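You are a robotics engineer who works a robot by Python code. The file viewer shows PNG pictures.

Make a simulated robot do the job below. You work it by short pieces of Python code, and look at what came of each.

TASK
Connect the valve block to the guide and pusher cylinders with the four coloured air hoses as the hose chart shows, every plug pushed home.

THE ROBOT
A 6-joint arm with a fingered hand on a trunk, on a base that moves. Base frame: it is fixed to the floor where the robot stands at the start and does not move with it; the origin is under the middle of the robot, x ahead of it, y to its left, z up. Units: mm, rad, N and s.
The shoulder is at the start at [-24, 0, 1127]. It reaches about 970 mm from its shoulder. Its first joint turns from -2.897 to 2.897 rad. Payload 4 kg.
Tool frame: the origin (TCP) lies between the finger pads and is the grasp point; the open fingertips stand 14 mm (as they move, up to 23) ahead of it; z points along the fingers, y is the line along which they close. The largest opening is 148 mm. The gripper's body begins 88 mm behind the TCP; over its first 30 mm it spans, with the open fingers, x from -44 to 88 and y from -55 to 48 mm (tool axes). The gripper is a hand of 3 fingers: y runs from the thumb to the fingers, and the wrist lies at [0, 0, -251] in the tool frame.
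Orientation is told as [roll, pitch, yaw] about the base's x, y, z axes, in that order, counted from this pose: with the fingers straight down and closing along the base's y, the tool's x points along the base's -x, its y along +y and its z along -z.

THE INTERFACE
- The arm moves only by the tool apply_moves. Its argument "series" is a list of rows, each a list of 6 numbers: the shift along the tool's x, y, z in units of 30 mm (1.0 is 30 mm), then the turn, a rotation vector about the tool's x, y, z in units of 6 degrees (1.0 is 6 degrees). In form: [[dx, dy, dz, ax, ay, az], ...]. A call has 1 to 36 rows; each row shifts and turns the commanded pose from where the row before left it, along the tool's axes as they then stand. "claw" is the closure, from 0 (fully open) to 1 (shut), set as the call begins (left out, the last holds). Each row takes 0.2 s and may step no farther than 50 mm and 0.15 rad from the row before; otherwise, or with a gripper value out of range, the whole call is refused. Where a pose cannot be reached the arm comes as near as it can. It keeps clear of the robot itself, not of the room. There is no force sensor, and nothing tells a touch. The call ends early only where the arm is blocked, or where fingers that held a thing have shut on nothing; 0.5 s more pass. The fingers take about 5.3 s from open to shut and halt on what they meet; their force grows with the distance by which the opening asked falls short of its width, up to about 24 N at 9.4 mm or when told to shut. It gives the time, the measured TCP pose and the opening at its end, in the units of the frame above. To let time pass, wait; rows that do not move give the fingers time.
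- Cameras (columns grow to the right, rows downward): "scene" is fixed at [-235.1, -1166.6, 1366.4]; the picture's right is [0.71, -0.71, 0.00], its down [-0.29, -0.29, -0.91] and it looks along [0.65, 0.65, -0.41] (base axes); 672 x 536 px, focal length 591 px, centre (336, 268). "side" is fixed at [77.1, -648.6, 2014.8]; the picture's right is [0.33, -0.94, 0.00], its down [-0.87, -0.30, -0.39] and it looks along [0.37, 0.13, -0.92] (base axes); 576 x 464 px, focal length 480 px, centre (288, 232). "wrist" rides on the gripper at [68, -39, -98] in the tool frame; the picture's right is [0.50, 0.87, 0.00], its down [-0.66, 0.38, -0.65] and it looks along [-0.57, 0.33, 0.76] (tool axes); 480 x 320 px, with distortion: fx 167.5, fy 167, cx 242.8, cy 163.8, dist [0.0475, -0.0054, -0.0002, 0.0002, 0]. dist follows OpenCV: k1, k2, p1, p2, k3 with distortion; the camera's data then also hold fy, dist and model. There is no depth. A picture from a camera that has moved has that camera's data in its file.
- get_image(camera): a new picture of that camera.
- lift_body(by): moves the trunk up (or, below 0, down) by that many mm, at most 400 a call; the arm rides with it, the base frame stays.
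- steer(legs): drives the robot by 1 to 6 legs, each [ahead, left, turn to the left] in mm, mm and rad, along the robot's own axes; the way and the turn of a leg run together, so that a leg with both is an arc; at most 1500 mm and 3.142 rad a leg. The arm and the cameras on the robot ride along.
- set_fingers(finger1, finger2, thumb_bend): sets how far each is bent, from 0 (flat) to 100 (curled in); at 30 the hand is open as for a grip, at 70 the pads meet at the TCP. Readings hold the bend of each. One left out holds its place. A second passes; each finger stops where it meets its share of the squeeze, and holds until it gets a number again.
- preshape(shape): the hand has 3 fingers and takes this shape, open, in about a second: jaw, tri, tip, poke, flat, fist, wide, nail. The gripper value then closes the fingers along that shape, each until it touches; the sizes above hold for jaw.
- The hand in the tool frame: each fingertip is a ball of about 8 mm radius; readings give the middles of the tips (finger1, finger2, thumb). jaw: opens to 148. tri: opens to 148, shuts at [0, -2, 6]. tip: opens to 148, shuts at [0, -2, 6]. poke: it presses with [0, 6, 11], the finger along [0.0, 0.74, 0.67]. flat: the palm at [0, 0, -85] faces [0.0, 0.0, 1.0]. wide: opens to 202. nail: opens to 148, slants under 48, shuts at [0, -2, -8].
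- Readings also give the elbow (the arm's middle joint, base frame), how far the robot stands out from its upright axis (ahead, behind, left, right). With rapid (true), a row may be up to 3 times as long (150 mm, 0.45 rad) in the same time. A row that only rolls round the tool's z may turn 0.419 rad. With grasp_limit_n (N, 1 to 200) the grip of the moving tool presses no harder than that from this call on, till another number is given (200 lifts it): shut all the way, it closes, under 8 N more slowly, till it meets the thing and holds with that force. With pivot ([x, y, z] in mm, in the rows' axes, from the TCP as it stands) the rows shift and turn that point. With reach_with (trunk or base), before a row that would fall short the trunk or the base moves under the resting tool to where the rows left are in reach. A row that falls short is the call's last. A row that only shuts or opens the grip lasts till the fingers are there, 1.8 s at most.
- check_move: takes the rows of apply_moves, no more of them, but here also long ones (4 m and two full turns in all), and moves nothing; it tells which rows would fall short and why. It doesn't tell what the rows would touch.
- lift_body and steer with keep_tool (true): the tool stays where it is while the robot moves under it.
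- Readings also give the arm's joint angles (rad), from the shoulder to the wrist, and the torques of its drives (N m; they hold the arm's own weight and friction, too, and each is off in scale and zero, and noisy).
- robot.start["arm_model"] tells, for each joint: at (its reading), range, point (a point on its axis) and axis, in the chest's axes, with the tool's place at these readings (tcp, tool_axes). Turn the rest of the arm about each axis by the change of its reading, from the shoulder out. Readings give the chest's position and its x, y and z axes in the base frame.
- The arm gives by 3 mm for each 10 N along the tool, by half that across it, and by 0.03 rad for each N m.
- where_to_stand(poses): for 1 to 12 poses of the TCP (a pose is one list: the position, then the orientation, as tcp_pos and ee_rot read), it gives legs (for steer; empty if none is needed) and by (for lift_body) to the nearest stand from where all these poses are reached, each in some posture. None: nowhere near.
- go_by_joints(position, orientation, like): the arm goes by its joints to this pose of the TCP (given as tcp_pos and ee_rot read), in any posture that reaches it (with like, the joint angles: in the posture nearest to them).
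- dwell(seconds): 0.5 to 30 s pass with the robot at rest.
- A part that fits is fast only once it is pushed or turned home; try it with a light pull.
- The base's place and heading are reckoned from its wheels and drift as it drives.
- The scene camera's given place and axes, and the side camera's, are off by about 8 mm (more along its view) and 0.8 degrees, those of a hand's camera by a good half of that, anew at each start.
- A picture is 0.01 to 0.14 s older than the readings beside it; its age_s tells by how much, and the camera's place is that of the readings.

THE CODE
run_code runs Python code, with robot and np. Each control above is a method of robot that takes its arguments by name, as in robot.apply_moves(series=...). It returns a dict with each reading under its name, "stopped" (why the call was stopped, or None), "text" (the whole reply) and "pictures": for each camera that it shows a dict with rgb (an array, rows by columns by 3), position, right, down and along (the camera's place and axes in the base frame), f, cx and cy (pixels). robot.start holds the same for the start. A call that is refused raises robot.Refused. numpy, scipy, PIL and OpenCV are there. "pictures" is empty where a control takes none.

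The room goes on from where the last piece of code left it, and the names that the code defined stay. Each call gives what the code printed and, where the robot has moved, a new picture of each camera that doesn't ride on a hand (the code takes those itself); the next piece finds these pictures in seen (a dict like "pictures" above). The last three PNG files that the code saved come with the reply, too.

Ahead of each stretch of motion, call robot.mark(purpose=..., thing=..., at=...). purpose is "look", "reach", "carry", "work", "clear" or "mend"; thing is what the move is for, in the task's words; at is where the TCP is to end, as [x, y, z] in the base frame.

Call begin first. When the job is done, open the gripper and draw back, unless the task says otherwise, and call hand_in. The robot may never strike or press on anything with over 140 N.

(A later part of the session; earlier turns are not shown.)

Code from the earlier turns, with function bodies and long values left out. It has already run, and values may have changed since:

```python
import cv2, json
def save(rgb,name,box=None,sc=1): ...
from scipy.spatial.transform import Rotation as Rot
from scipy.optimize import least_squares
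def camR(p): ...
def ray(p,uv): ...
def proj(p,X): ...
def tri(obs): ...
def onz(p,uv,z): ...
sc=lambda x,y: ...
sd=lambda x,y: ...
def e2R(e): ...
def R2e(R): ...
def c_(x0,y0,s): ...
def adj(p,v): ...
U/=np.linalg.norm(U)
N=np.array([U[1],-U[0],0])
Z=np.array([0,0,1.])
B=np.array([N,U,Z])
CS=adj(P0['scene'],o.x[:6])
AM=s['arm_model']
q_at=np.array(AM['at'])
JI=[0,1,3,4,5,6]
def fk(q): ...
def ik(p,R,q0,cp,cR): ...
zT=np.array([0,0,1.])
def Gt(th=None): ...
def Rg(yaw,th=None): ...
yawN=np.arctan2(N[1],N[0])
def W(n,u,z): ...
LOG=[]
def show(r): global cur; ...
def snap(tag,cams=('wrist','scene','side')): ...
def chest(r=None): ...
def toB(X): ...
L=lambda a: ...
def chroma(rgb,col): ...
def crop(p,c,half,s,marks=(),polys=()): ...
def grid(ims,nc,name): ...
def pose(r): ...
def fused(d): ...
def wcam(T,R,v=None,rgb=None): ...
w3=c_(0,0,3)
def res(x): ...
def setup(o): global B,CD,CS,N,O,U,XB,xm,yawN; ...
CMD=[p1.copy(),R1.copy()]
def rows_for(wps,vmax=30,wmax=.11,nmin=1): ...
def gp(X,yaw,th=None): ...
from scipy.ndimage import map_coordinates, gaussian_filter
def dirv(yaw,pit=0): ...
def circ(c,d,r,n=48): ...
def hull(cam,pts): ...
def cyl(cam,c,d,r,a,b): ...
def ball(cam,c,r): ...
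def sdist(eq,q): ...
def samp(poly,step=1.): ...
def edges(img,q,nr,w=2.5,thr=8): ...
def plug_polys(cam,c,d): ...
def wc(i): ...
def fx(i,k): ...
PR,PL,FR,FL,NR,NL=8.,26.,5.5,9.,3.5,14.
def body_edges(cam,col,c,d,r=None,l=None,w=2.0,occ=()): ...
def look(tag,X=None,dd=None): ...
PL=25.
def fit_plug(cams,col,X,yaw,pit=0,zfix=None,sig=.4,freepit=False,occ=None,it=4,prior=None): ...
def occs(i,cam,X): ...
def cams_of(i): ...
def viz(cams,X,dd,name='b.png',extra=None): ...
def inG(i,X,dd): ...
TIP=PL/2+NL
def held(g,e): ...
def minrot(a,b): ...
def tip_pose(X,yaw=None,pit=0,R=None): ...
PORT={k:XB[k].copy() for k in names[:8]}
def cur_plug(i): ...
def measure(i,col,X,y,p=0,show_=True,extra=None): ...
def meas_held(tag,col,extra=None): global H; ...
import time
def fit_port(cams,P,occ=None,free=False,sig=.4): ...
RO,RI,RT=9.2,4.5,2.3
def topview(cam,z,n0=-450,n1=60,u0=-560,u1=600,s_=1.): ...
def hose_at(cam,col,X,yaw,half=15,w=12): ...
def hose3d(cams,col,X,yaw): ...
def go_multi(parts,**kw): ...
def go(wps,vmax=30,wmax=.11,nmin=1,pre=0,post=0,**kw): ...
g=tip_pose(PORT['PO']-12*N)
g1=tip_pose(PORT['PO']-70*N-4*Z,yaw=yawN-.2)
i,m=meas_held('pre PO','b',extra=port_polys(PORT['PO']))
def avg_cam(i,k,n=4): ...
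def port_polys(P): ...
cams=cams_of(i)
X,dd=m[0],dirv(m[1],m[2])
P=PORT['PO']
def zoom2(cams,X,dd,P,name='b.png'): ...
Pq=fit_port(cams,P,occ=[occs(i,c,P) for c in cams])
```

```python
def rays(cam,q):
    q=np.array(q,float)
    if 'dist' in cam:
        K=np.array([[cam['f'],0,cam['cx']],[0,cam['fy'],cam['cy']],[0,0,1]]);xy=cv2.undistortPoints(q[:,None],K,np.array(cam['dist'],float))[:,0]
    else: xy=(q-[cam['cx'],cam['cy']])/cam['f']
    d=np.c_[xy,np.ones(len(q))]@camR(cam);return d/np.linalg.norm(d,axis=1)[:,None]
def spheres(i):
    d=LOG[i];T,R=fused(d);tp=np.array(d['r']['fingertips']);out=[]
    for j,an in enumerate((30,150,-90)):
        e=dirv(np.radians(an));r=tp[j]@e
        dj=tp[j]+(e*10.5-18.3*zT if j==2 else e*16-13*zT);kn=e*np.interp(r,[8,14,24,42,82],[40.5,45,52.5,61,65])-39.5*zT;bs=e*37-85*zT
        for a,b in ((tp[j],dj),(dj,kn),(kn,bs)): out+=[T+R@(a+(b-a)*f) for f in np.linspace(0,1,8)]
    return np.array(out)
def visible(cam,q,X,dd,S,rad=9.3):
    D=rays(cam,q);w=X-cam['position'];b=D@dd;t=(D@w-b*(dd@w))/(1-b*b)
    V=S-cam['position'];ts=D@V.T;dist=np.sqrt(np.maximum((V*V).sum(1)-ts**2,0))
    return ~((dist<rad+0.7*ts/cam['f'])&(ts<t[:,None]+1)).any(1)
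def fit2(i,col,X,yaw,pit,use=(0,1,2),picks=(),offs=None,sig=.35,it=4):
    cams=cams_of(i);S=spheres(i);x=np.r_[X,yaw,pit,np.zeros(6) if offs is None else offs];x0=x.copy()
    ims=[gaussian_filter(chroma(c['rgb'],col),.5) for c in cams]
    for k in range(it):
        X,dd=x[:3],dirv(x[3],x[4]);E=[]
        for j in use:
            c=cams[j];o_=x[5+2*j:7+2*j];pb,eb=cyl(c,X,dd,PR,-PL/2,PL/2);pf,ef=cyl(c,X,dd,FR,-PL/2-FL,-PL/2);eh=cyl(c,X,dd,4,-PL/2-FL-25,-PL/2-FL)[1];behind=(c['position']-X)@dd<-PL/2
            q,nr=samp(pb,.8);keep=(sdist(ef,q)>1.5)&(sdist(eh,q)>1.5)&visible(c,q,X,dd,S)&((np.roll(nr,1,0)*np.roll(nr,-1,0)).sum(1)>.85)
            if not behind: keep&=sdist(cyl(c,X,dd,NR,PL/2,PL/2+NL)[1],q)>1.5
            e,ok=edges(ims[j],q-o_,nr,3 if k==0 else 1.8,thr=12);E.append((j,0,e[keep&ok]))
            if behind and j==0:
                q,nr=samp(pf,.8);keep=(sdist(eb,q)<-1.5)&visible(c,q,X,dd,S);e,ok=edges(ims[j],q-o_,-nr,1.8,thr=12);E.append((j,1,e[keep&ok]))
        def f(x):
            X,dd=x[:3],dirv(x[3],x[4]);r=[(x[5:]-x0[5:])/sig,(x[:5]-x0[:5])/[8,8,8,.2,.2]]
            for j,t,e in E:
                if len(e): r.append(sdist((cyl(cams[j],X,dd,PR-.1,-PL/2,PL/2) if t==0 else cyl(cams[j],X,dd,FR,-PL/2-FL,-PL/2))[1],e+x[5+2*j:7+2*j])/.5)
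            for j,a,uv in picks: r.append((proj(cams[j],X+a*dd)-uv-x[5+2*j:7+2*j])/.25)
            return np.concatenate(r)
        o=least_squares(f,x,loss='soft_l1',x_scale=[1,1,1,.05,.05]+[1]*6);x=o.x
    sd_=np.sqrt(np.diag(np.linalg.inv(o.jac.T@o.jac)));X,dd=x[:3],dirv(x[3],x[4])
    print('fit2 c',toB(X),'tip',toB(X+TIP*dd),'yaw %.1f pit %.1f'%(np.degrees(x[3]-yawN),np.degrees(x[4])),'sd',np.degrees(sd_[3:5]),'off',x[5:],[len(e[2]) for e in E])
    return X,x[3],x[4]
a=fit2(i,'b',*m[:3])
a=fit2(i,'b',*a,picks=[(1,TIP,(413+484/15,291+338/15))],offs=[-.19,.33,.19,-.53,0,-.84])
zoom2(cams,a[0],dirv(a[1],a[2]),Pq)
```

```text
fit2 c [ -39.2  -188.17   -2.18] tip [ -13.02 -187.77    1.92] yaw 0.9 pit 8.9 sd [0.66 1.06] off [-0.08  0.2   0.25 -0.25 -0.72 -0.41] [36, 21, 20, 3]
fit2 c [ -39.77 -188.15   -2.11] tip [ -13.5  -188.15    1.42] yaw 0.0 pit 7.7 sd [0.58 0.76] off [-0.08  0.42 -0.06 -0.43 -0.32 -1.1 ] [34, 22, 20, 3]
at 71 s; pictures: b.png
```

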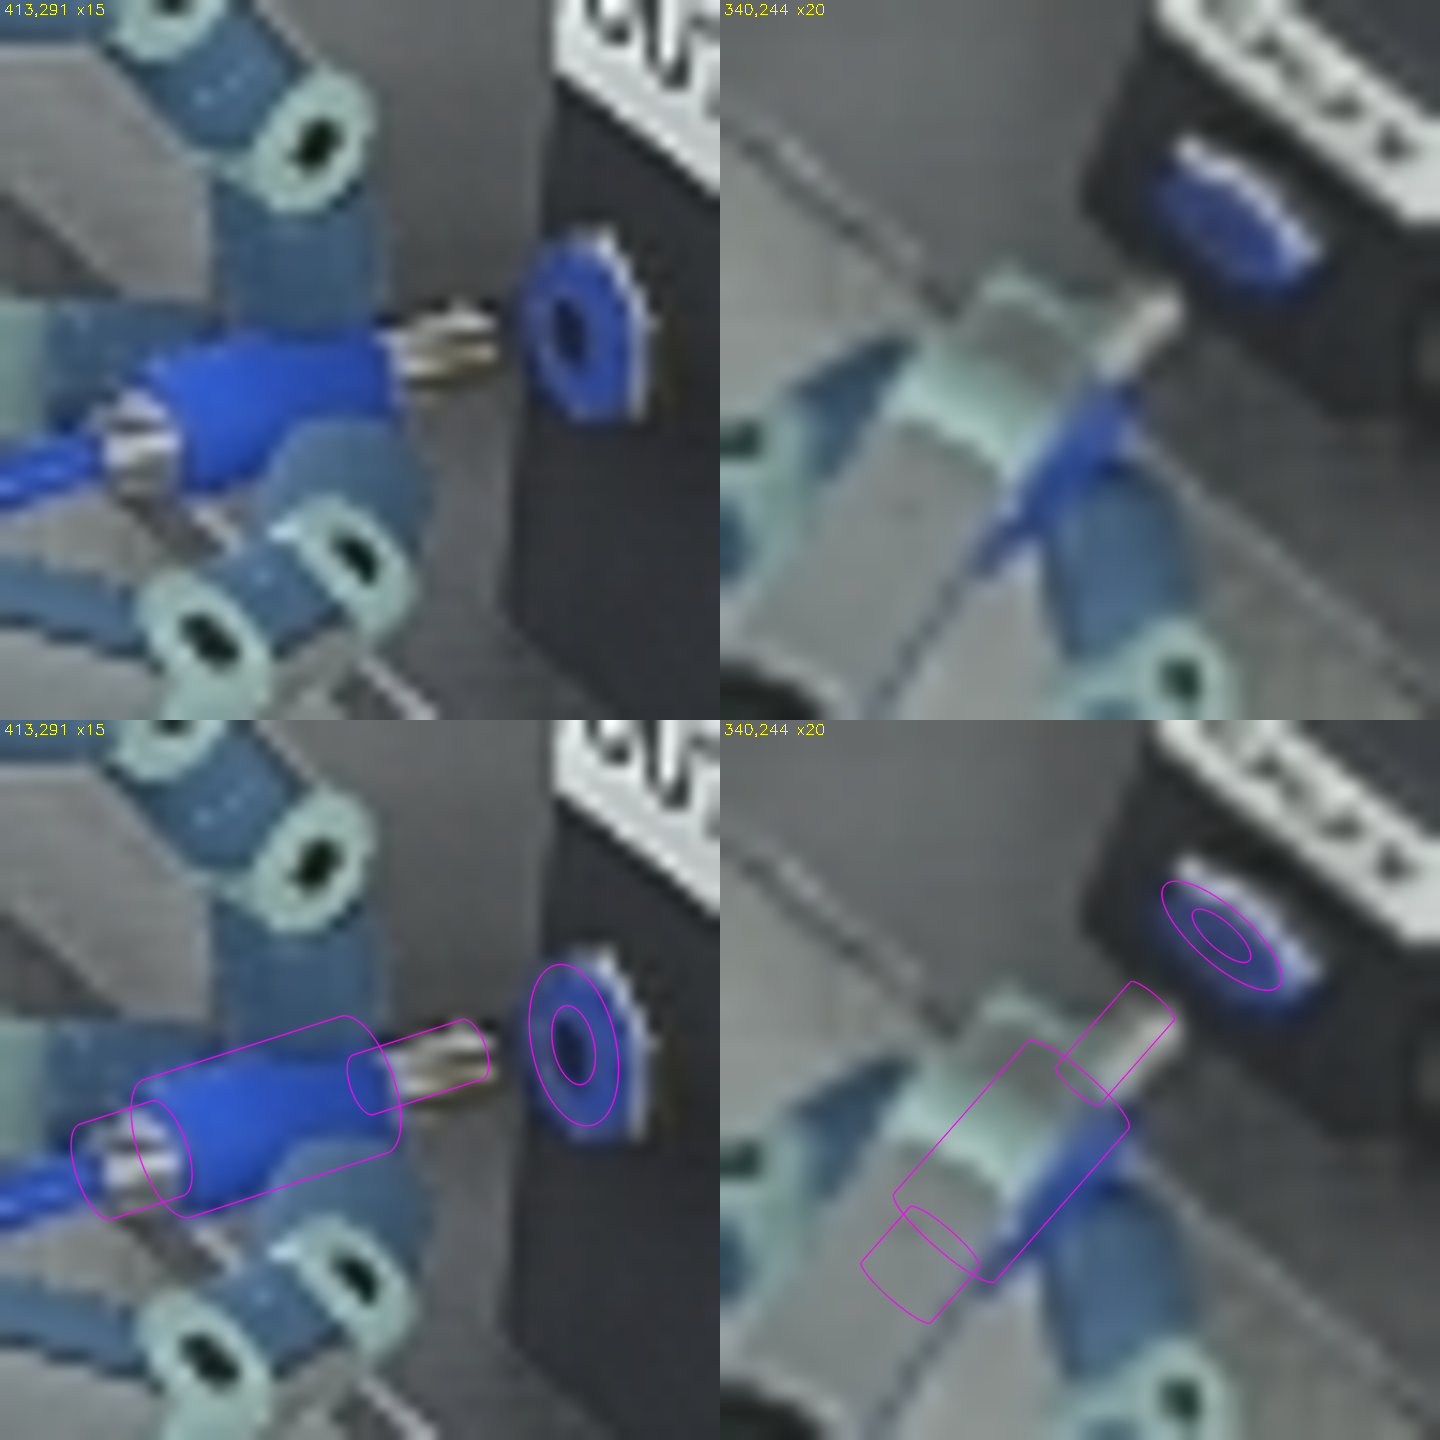

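```python
def aligned(a,P,depth,i,rot=1.):
    T,R=fused(LOG[i]);X,dd=a[0],dirv(a[1],a[2]);tip=X+TIP*dd;Q=Rot.from_rotvec(rot*Rot.from_matrix(minrot(dd,N)).as_rotvec()).as_matrix()
    Tn=P+depth*N+Q@(T-tip);return CMD[0]+(Tn-T),Q@CMD[1]
def jac(r):
    q=np.array(r['joint angles']);cp,cR=chest(r);a,b=fk(q);J=[]
    for k in JI:
        q2=q.copy();q2[k]+=1e-4;J.append(cR@(fk(q2)[0]-a)/1e-4/1000)
    return np.array(J)
def gravX(r):
    q=np.array(r['joint angles']);cp,cR=chest(r)
    def hs(q):
        R=np.eye(3);t=np.zeros(3);out=[]
        for k in JI:
            a=np.array(AM['axis'][k]);a=a/np.linalg.norm(a);p=np.array(AM['point'][k]);Ri=Rot.from_rotvec(a*(q[k]-q_at[k])).as_matrix();R=R@Ri;out+=list((cR@R)[2])
        return np.array(out)
    h=hs(q);G=[]
    for k in JI:
        q2=q.copy();q2[k]+=1e-4;G.append((hs(q2)-h)/1e-4)
    return np.c_[np.array(G),np.eye(6)]
SG=np.array([.45,.45,.25,.06,.06,.05])
FREE=[LOG[k]['r'] for k in (0,1,2,3,6,7,10,11,15,16,17,21,23,24,25,28,29)]
def refit_grav():
    global GP
    A=np.concatenate([gravX(r)/SG[:,None] for r in FREE]);b=np.concatenate([np.array(r['joint torques'])[JI]/SG for r in FREE]);GP=np.linalg.solve(A.T@A+.01*np.eye(A.shape[1]),A.T@b)
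refit_grav()
def force(r):
    dt=np.array(r['joint torques'])[JI]-gravX(r)@GP;return B@np.linalg.lstsq(jac(r)/SG[:,None],dt/SG,rcond=None)[0]
for k in (4,9,14,19,27,28,29): print(k,force(LOG[k]['r']))
g0=aligned(a,Pq,-4,i);g=(g0[0]+11*N,g0[1])
robot.mark(purpose='work',thing='blue hose plug into pusher OUT',at=L(g[0]))
go_multi([([g0],5,.05,3),([g],3,.1,3)]);print('push force',force(cur))
time.sleep(3)
def check(tag,col,a,i0,P,offs=None):
    T0,R0_=fused(LOG[i0]);i=look(tag);T,R=fused(LOG[i]);X=T+R@R0_.T@(a[0]-T0);dd=R@R0_.T@dirv(a[1],a[2])
    a=fit2(i,col,X,np.arctan2(dd[1],dd[0]),np.arcsin(dd[2]),offs=offs);dd=dirv(a[1],a[2]);inG(i,a[0],dd);print('tip-port',B@(a[0]+TIP*dd-P))
    print('tips along',(T+np.array(cur['fingertips'])@R.T-a[0])@dd)
    zoom2(cams_of(i),a[0],dd,P);return i,a
OFF=[0,0,.1,-.45,0,-.85]
i,a=check('half in','b',a,i,Pq,OFF)
```

```text
4 [-0.23  0.06 -3.18]
9 [ 2.79 -0.96 -6.57]
14 [ 0.15 -0.55 -6.44]
19 [-0.21  0.87 -5.08]
27 [-1.65 -0.77 -9.2 ]
28 [-0.75  1.3   0.75]
29 [-0.4  -0.3   0.39]
t 73.0 tcp [506.8, -689.3, 915.2] [0.722, 0.873, -2.504] stop None 
 bend [70.0, 66.0, 67.0] [[9.1, 5.1, 3.8], [-13.9, 9.8, 4.8], [-0.1, -12.8, 4.7]] 
 q [0.478, 0.908, 0.0, 1.473, -1.114, -0.688, 1.768] tq [0.52, -24.05, 0.22, -7.26, 0.79, -0.94, 0.0]
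 rows 9 w 14.9 err(bench) [-1.63 -0.09 -2.12] [-0.15  0.3  -0.08]
push force [ 5.47 -0.26 -1.57]
snap 30 half in
fused-cmd [-1.97  1.1  -2.05] tips G [[6.5, 0.1, 18.2], [-0.3, -15.4, 2.0], [-0.2, 11.0, 2.6]]
fit2 c [ -23.5  -188.91   -1.51] tip [   2.97 -188.73   -0.31] yaw 0.4 pit 2.6 sd [0.81 1.36] off [ 0.19 -0.08 -0.08  0.13 -0.12 -0.78] [33, 22, 17, 1]
in G [ 0.18 -2.85  4.92] yaw -10.5 pit 5.5 tip [26.12 -7.64  7.48]
tip-port [ 3.54  0.15 -0.22]
tips along [ 6.88  1.48 -3.06]
at 73 s; pictures: scene, side, a.png, b.png
```

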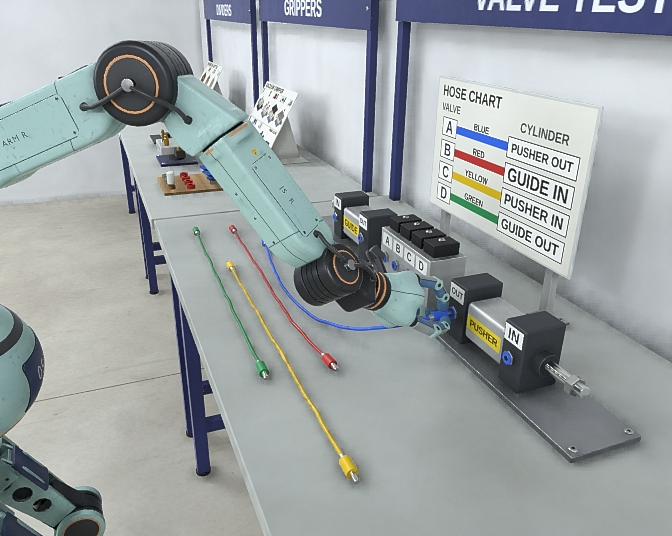

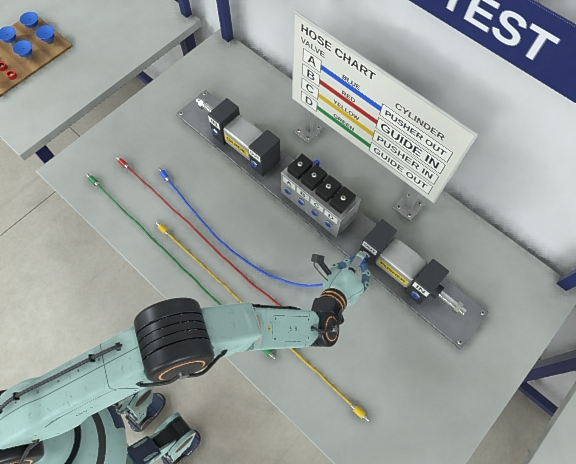

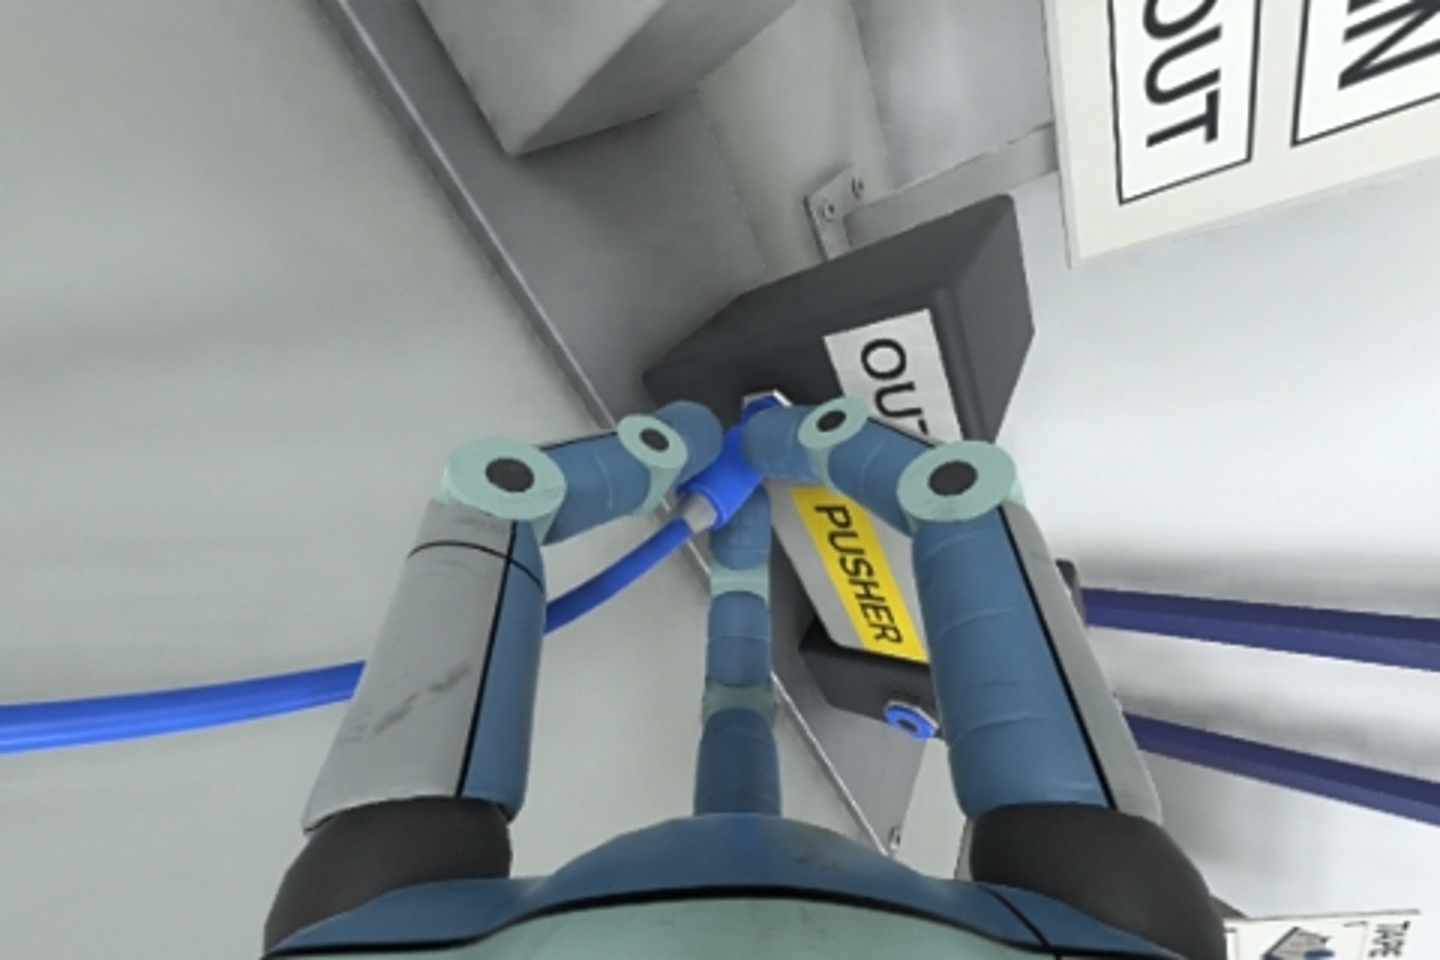

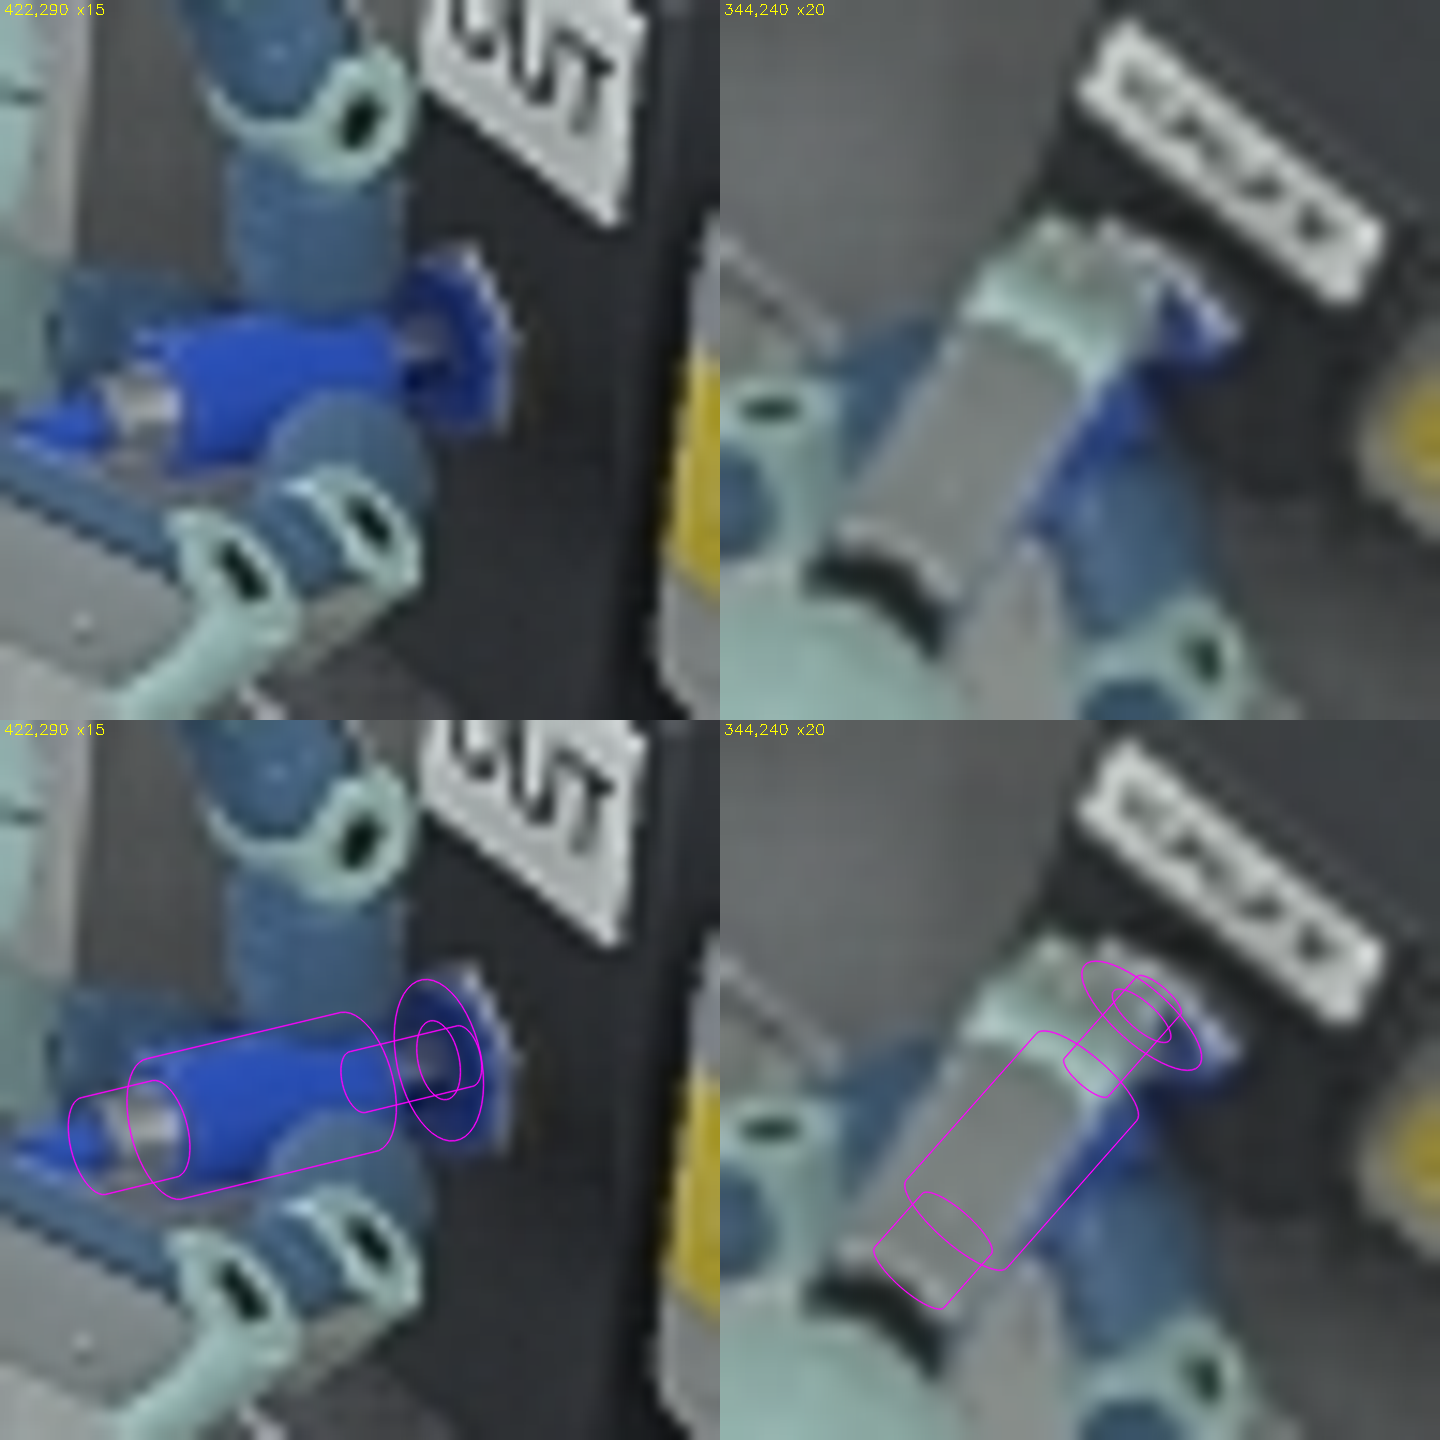

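```python
g=(CMD[0]+6*N+1.5*Z,CMD[1]);robot.mark(purpose='work',thing='blue hose plug into pusher OUT',at=L(g[0]))
go([g],vmax=3,nmin=3,grasp_limit_n=14);print('push force',force(cur))
time.sleep(3)
i,a=check('push','b',a,i,Pq,OFF)
```

```text
t 74.1 tcp [510.2, -690.9, 916.4] [0.72, 0.873, -2.502] stop None 
 bend [70.0, 65.0, 67.0] [[8.3, 5.2, 3.4], [-13.9, 9.8, 4.8], [-0.5, -12.2, 4.7]] 
 q [0.476, 0.915, 0.0, 1.449, -1.129, -0.677, 1.789] tq [0.08, -25.08, 0.27, -8.76, 1.02, -0.97, 0.02]
 rows 3 w 14.9 err(bench) [-3.87 -0.19 -2.42] [-0.12  0.36  0.12]
push force [ 9.04 -0.75 -1.78]
snap 31 push
fused-cmd [-3.18  0.03 -1.97] tips G [[5.8, -0.4, 17.8], [-0.3, -15.4, 2.0], [-0.2, 10.3, 2.6]]
fit2 c [ -19.78 -189.91    0.25] tip [   6.61 -188.29    2.09] yaw 3.5 pit 4.0 sd [0.85 1.4 ] off [ 0.07 -0.01 -0.06 -0.4   0.   -0.85] [31, 21, 16, 0]
in G [-0.86 -2.57  5.04] yaw -7.4 pit 6.9 tip [25.23 -5.96  8.24]
tip-port [7.18 0.58 2.18]
tips along [ 7.83  1.78 -1.27]
at 74 s; pictures: scene, side, a.png, b.png
```

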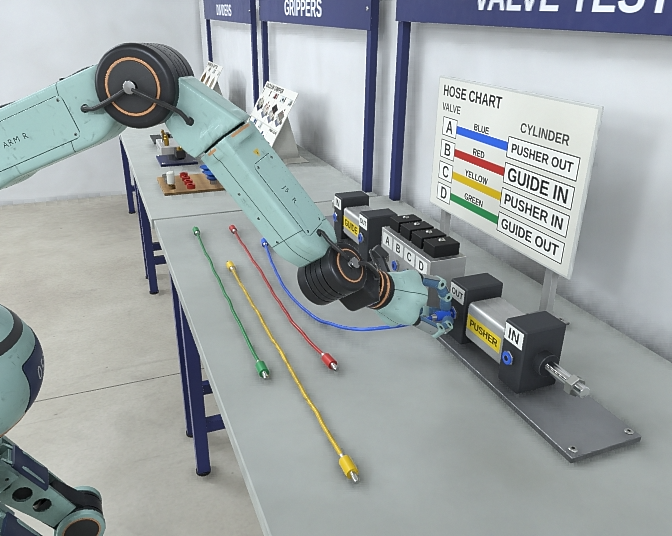

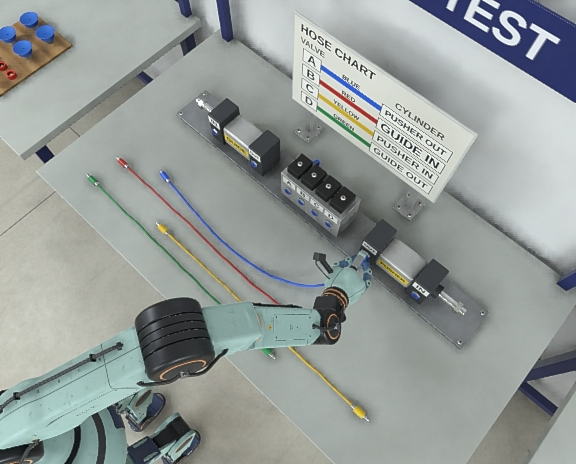

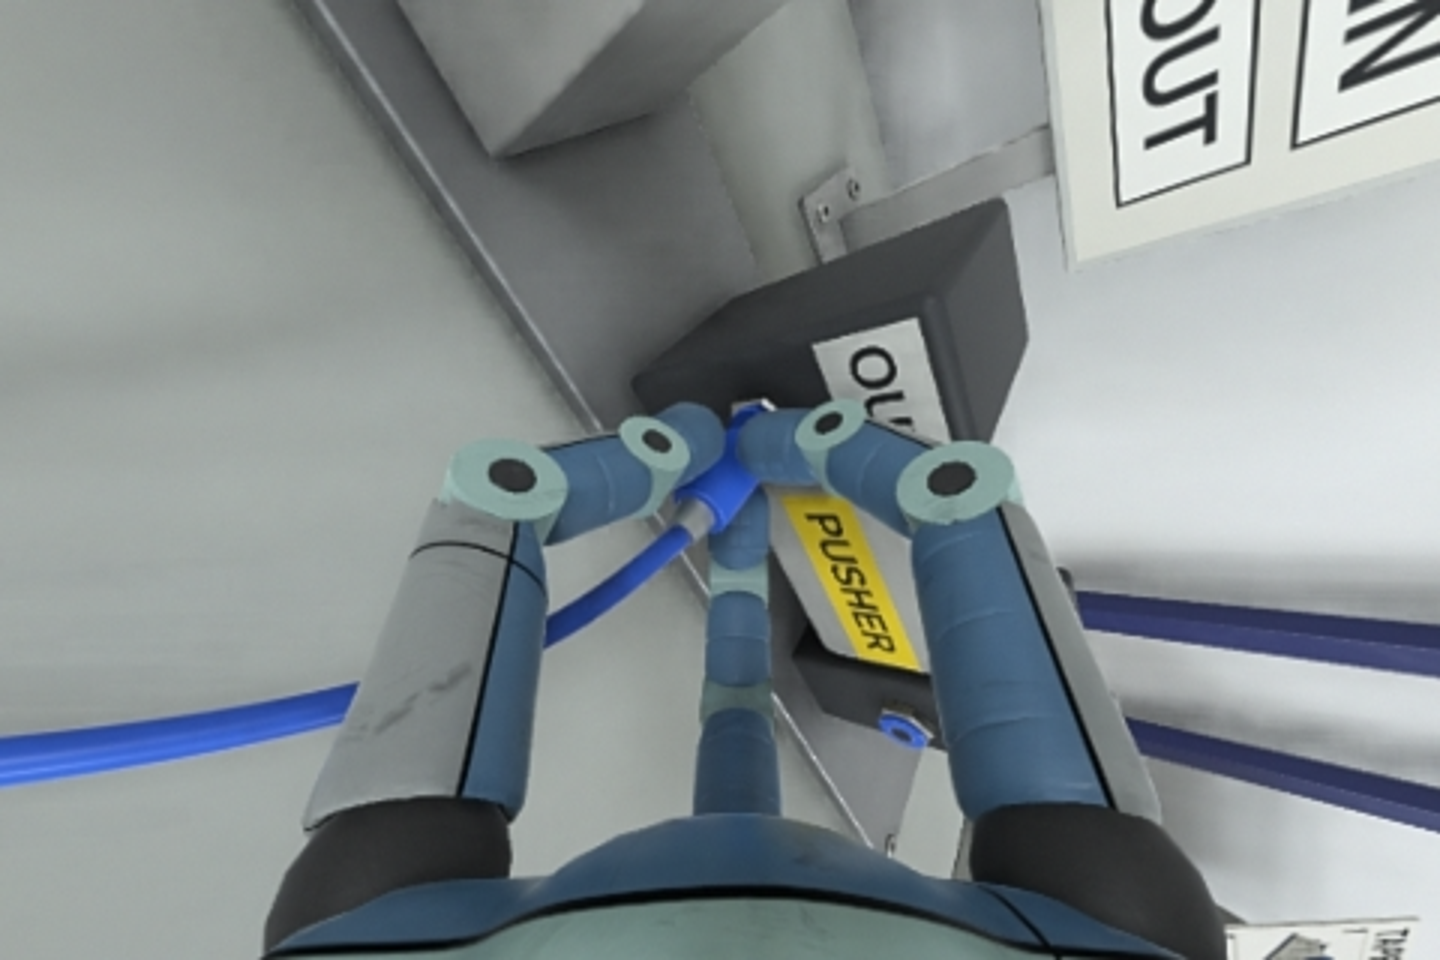

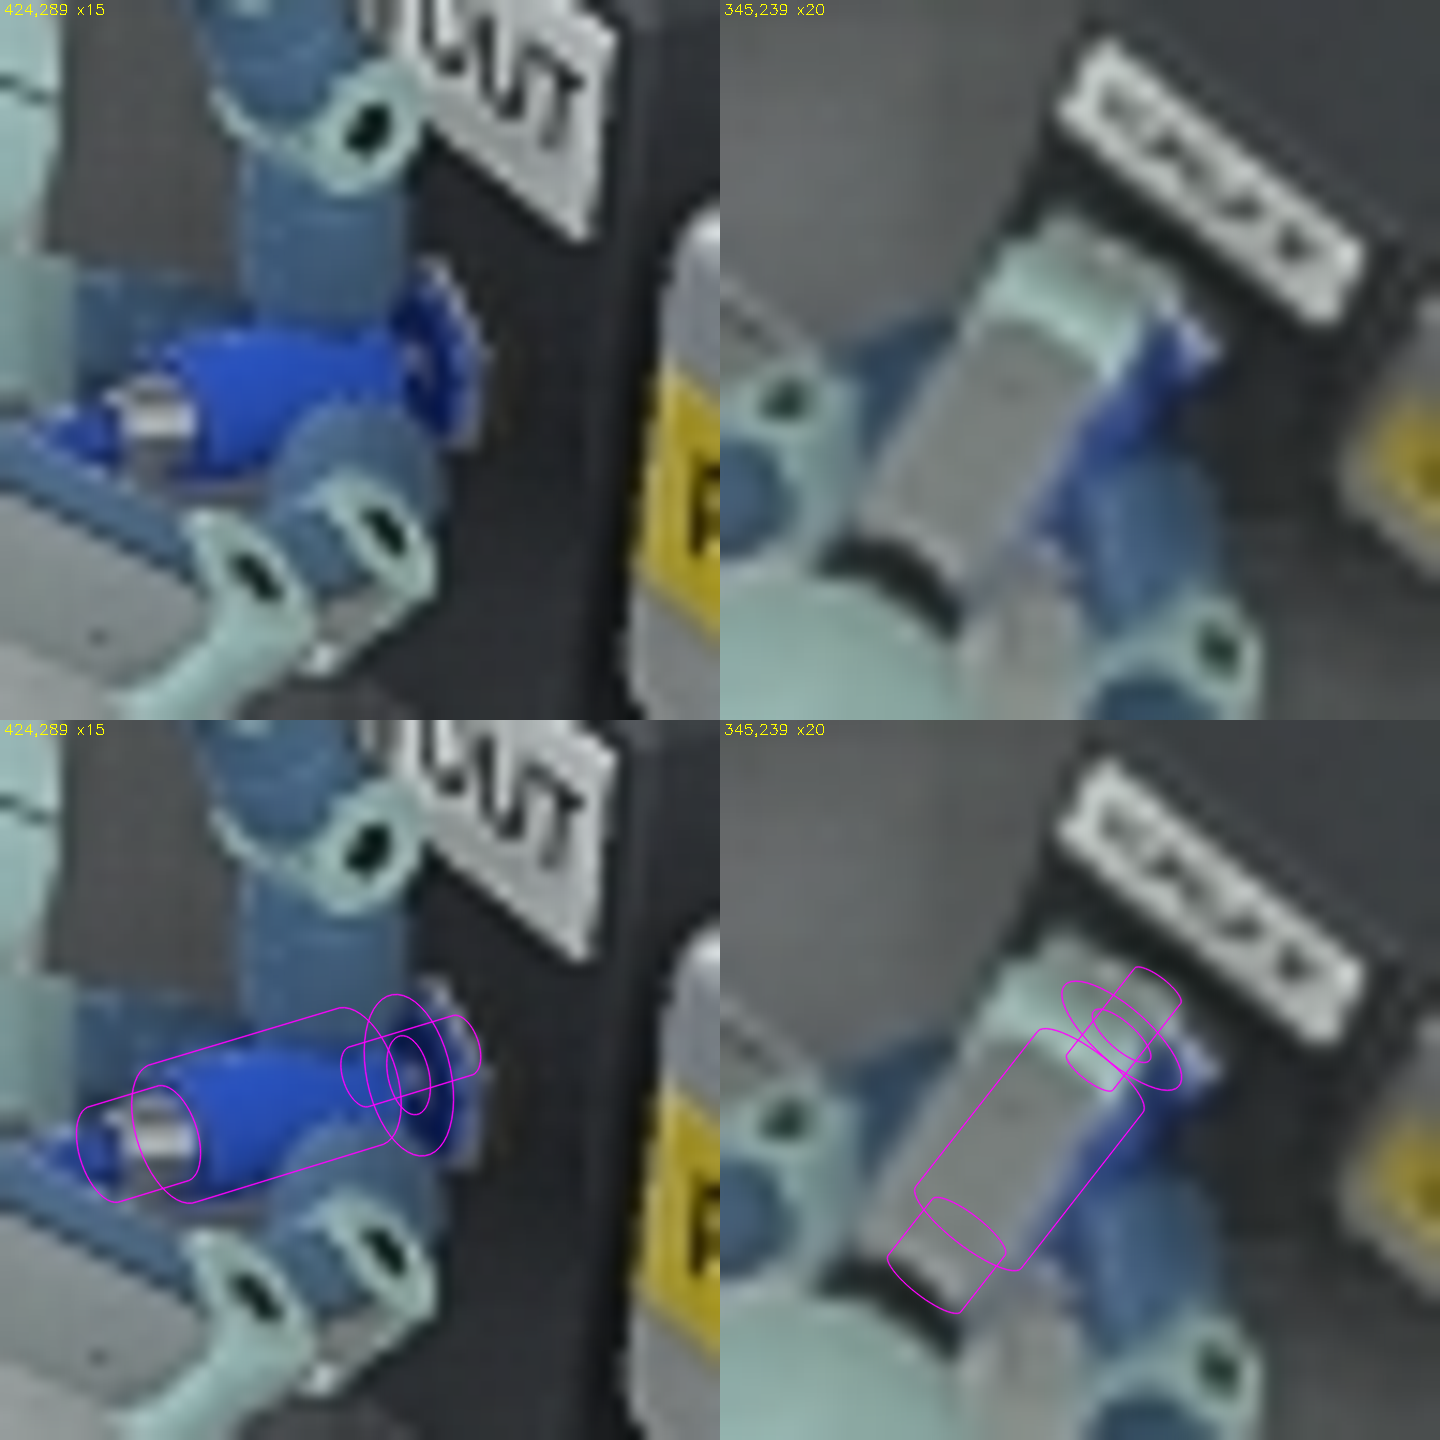

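```python
def rot_about(P,axis,deg,pose_=None):
    p,R=pose_ or CMD;Q=Rot.from_rotvec(np.radians(deg)*axis).as_matrix();return P+Q@(p-P),Q@R
g=rot_about(a[0]+4*N-3*Z,U,-4);g=(g[0]+8*N+.5*Z+.5*U,g[1]);robot.mark(purpose='work',thing='blue hose plug into pusher OUT',at=L(g[0]))
go([g],vmax=3,nmin=3);print('push force',force(cur))
time.sleep(3)
i,a=check('push','b',a,i,Pq,OFF)
```

```text
t 75.4 tcp [515.9, -692.2, 918.4] [0.818, 0.905, -2.426] stop None 
 bend [72.0, 65.0, 67.0] [[6.5, 3.5, 1.8], [-14.8, 9.7, 5.0], [-0.5, -12.2, 4.7]] 
 q [0.476, 0.939, 0.0, 1.447, -1.033, -0.737, 1.689] tq [-0.89, -25.14, 0.24, -10.17, 1.43, -1.16, 0.0]
 rows 4 w 15.8 err(bench) [-5.4   0.42 -0.78] [-0.13  0.38  0.1 ]
push force [15.45 -1.17 -2.82]
snap 32 push
fused-cmd [-5.2  -0.06 -0.56] tips G [[3.3, 0.2, 16.4], [-0.5, -15.8, 1.2], [-0.2, 10.3, 2.6]]
fit2 c [ -13.13 -194.04   -4.28] tip [  13.33 -193.06   -3.13] yaw 2.1 pit 2.5 sd [2.03 2.39] off [ 0.68 -0.19 -0.62  2.77 -0.67 -0.24] [27, 26, 13, 3]
in G [-0.84 -7.22 -1.32] yaw -8.9 pit 1.5 tip [ 25.34 -11.31  -0.62]
tip-port [13.9  -4.19 -3.04]
tips along [ 3.42  1.69 -1.95]
at 75 s; pictures: scene, side, a.png, b.png
```

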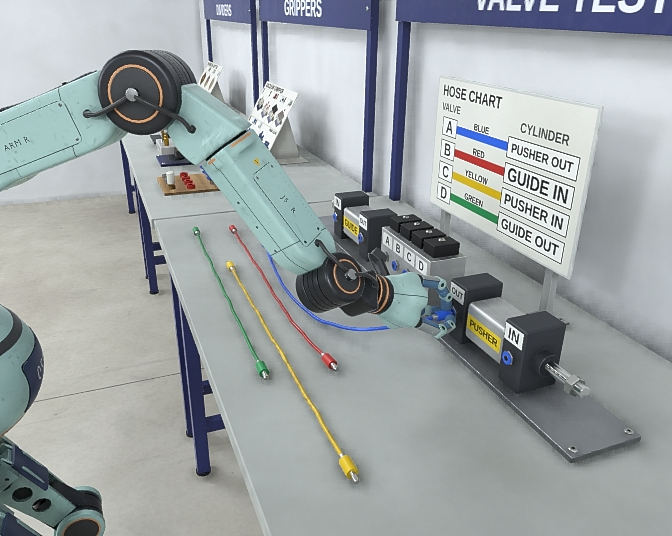

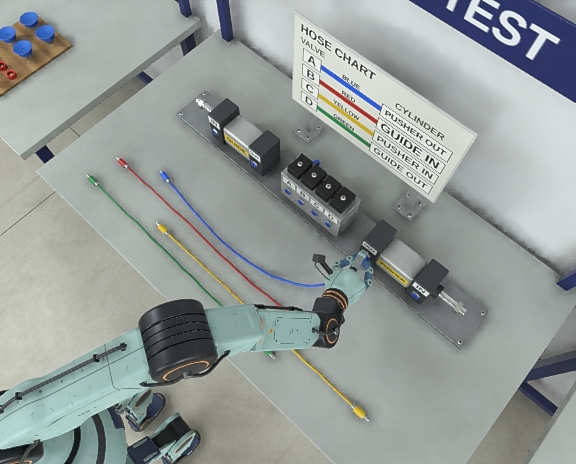

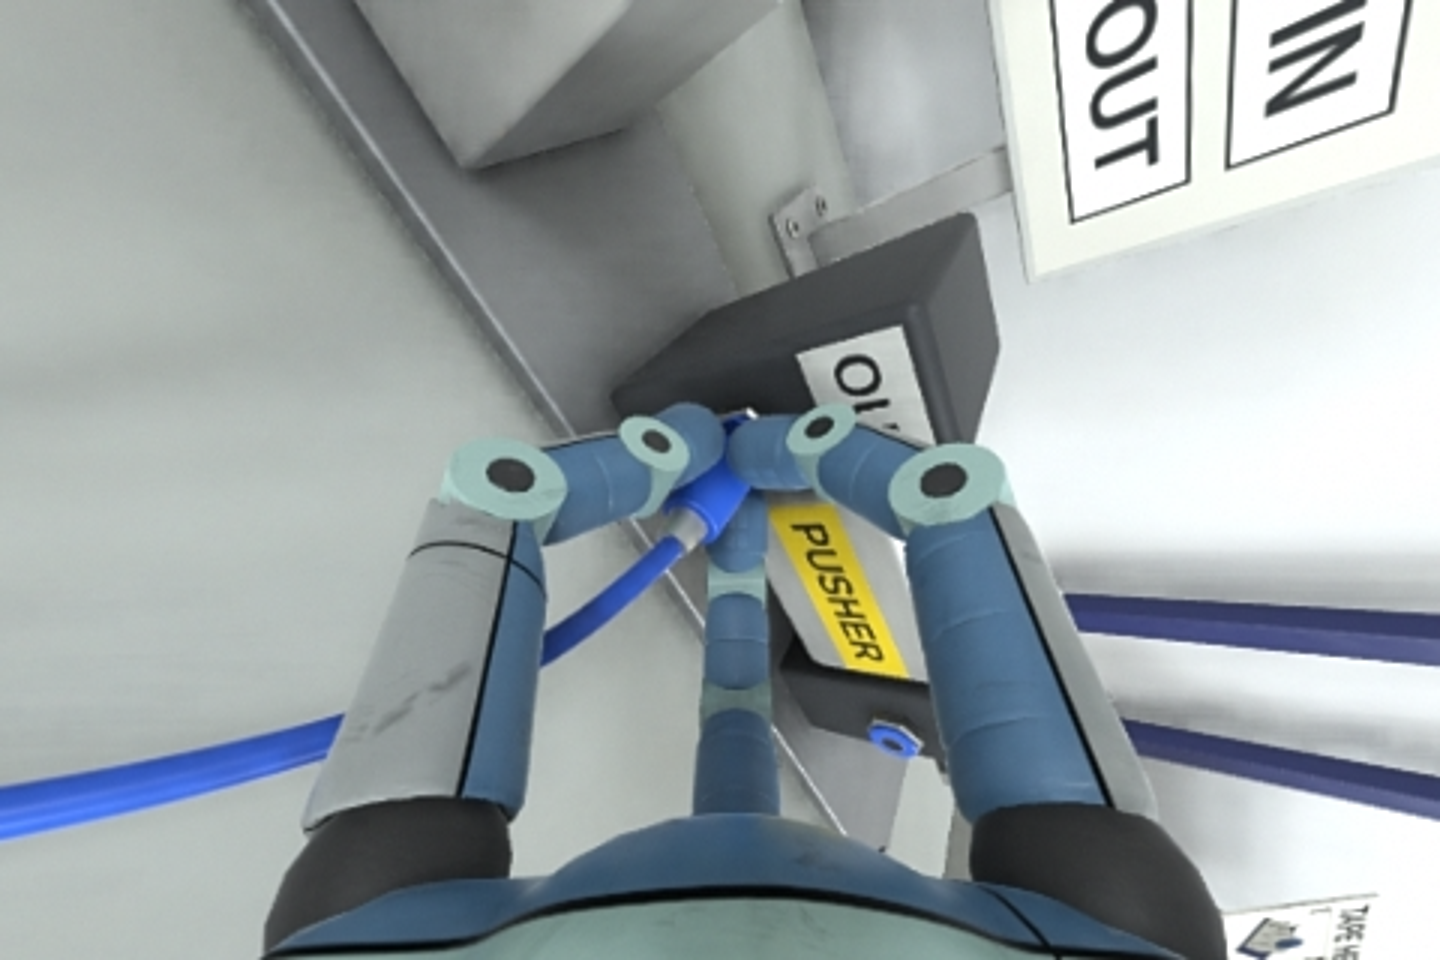

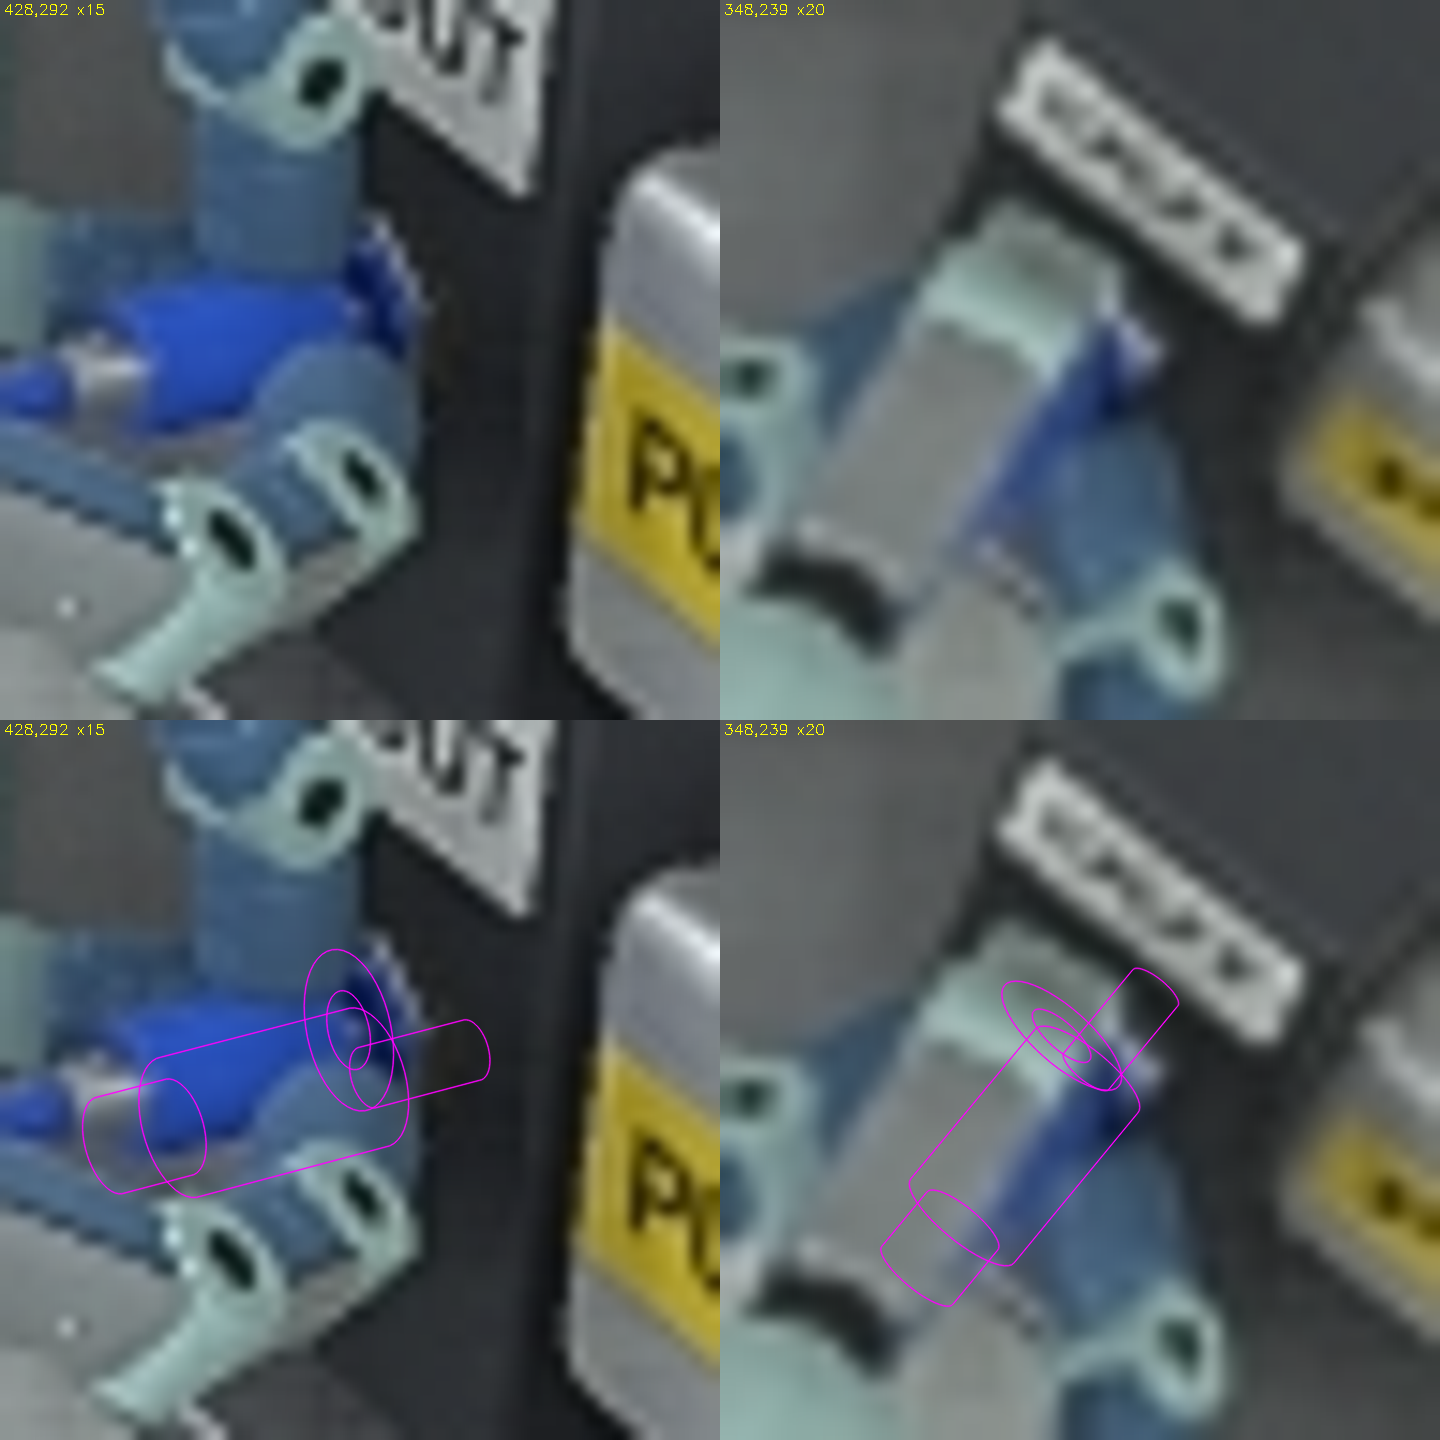

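```python
for ii,dep in ((30,3.5),(31,7.2),(32,8.5)):
    a=fit2(ii,'b',Pq-(TIP-dep)*N,yawN+.03,.03,offs=OFF);dd=dirv(a[1],a[2]);T,R=fused(LOG[ii]);tp=T+np.array(LOG[ii]['r']['fingertips'])@R.T
    print('tip-port',B@(a[0]+TIP*dd-Pq),'tips',((tp-Pq)@B.T).round(1).tolist())
c=wc(32)
grid([crop(wc(ii),(240,155),30,8,(),plug_polys(c,a[0],dd)+port_polys(Pq)(c) if ii==32 else ()) for ii in (30,31,32)]+[crop(fx(ii,'scene'),(444,313),20,12) for ii in (30,31,32)]+[crop(fx(ii,'side'),(362,259),15,16) for ii in (30,31,32)],3,'b.png')
print(toB(tri([(wc(29),w3(838,314)),(wc(11),w3(895,287)),(CS,(450.0,295.6))])[0]))
```

```text
fit2 c [ -23.52 -188.9    -1.49] tip [   2.95 -188.73   -0.31] yaw 0.4 pit 2.6 sd [0.83 1.4 ] off [ 0.2  -0.08 -0.09  0.13 -0.12 -0.77] [33, 22, 17, 1]
tip-port [ 3.52  0.15 -0.22] tips [[-16.7, 4.0, 11.6], [-21.2, -12.5, -4.5], [-26.0, 13.5, -3.4]]
fit2 c [ -19.79 -189.91    0.24] tip [   6.6  -188.29    2.02] yaw 3.5 pit 3.9 sd [0.87 1.41] off [ 0.07 -0.02 -0.08 -0.39 -0.   -0.85] [31, 21, 16, 0]
tip-port [7.17 0.58 2.11] tips [[-12.4, 2.3, 12.8], [-16.4, -13.5, -2.9], [-21.1, 11.8, -1.9]]
fit2 c [ -17.89 -190.12   -0.08] tip [   8.56 -188.68    0.65] yaw 3.1 pit 1.6 sd [1.42 1.71] off [-0.08  0.01  0.41 -0.45  0.   -0.85] [29, 28, 18, 0]
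tip-port [9.13 0.2  0.75] tips [[-10.2, 2.9, 13.6], [-10.7, -13.5, -1.7], [-15.3, 12.2, -0.2]]
[   6.88 -169.36   22.22]
at 75 s; pictures: b.png
```

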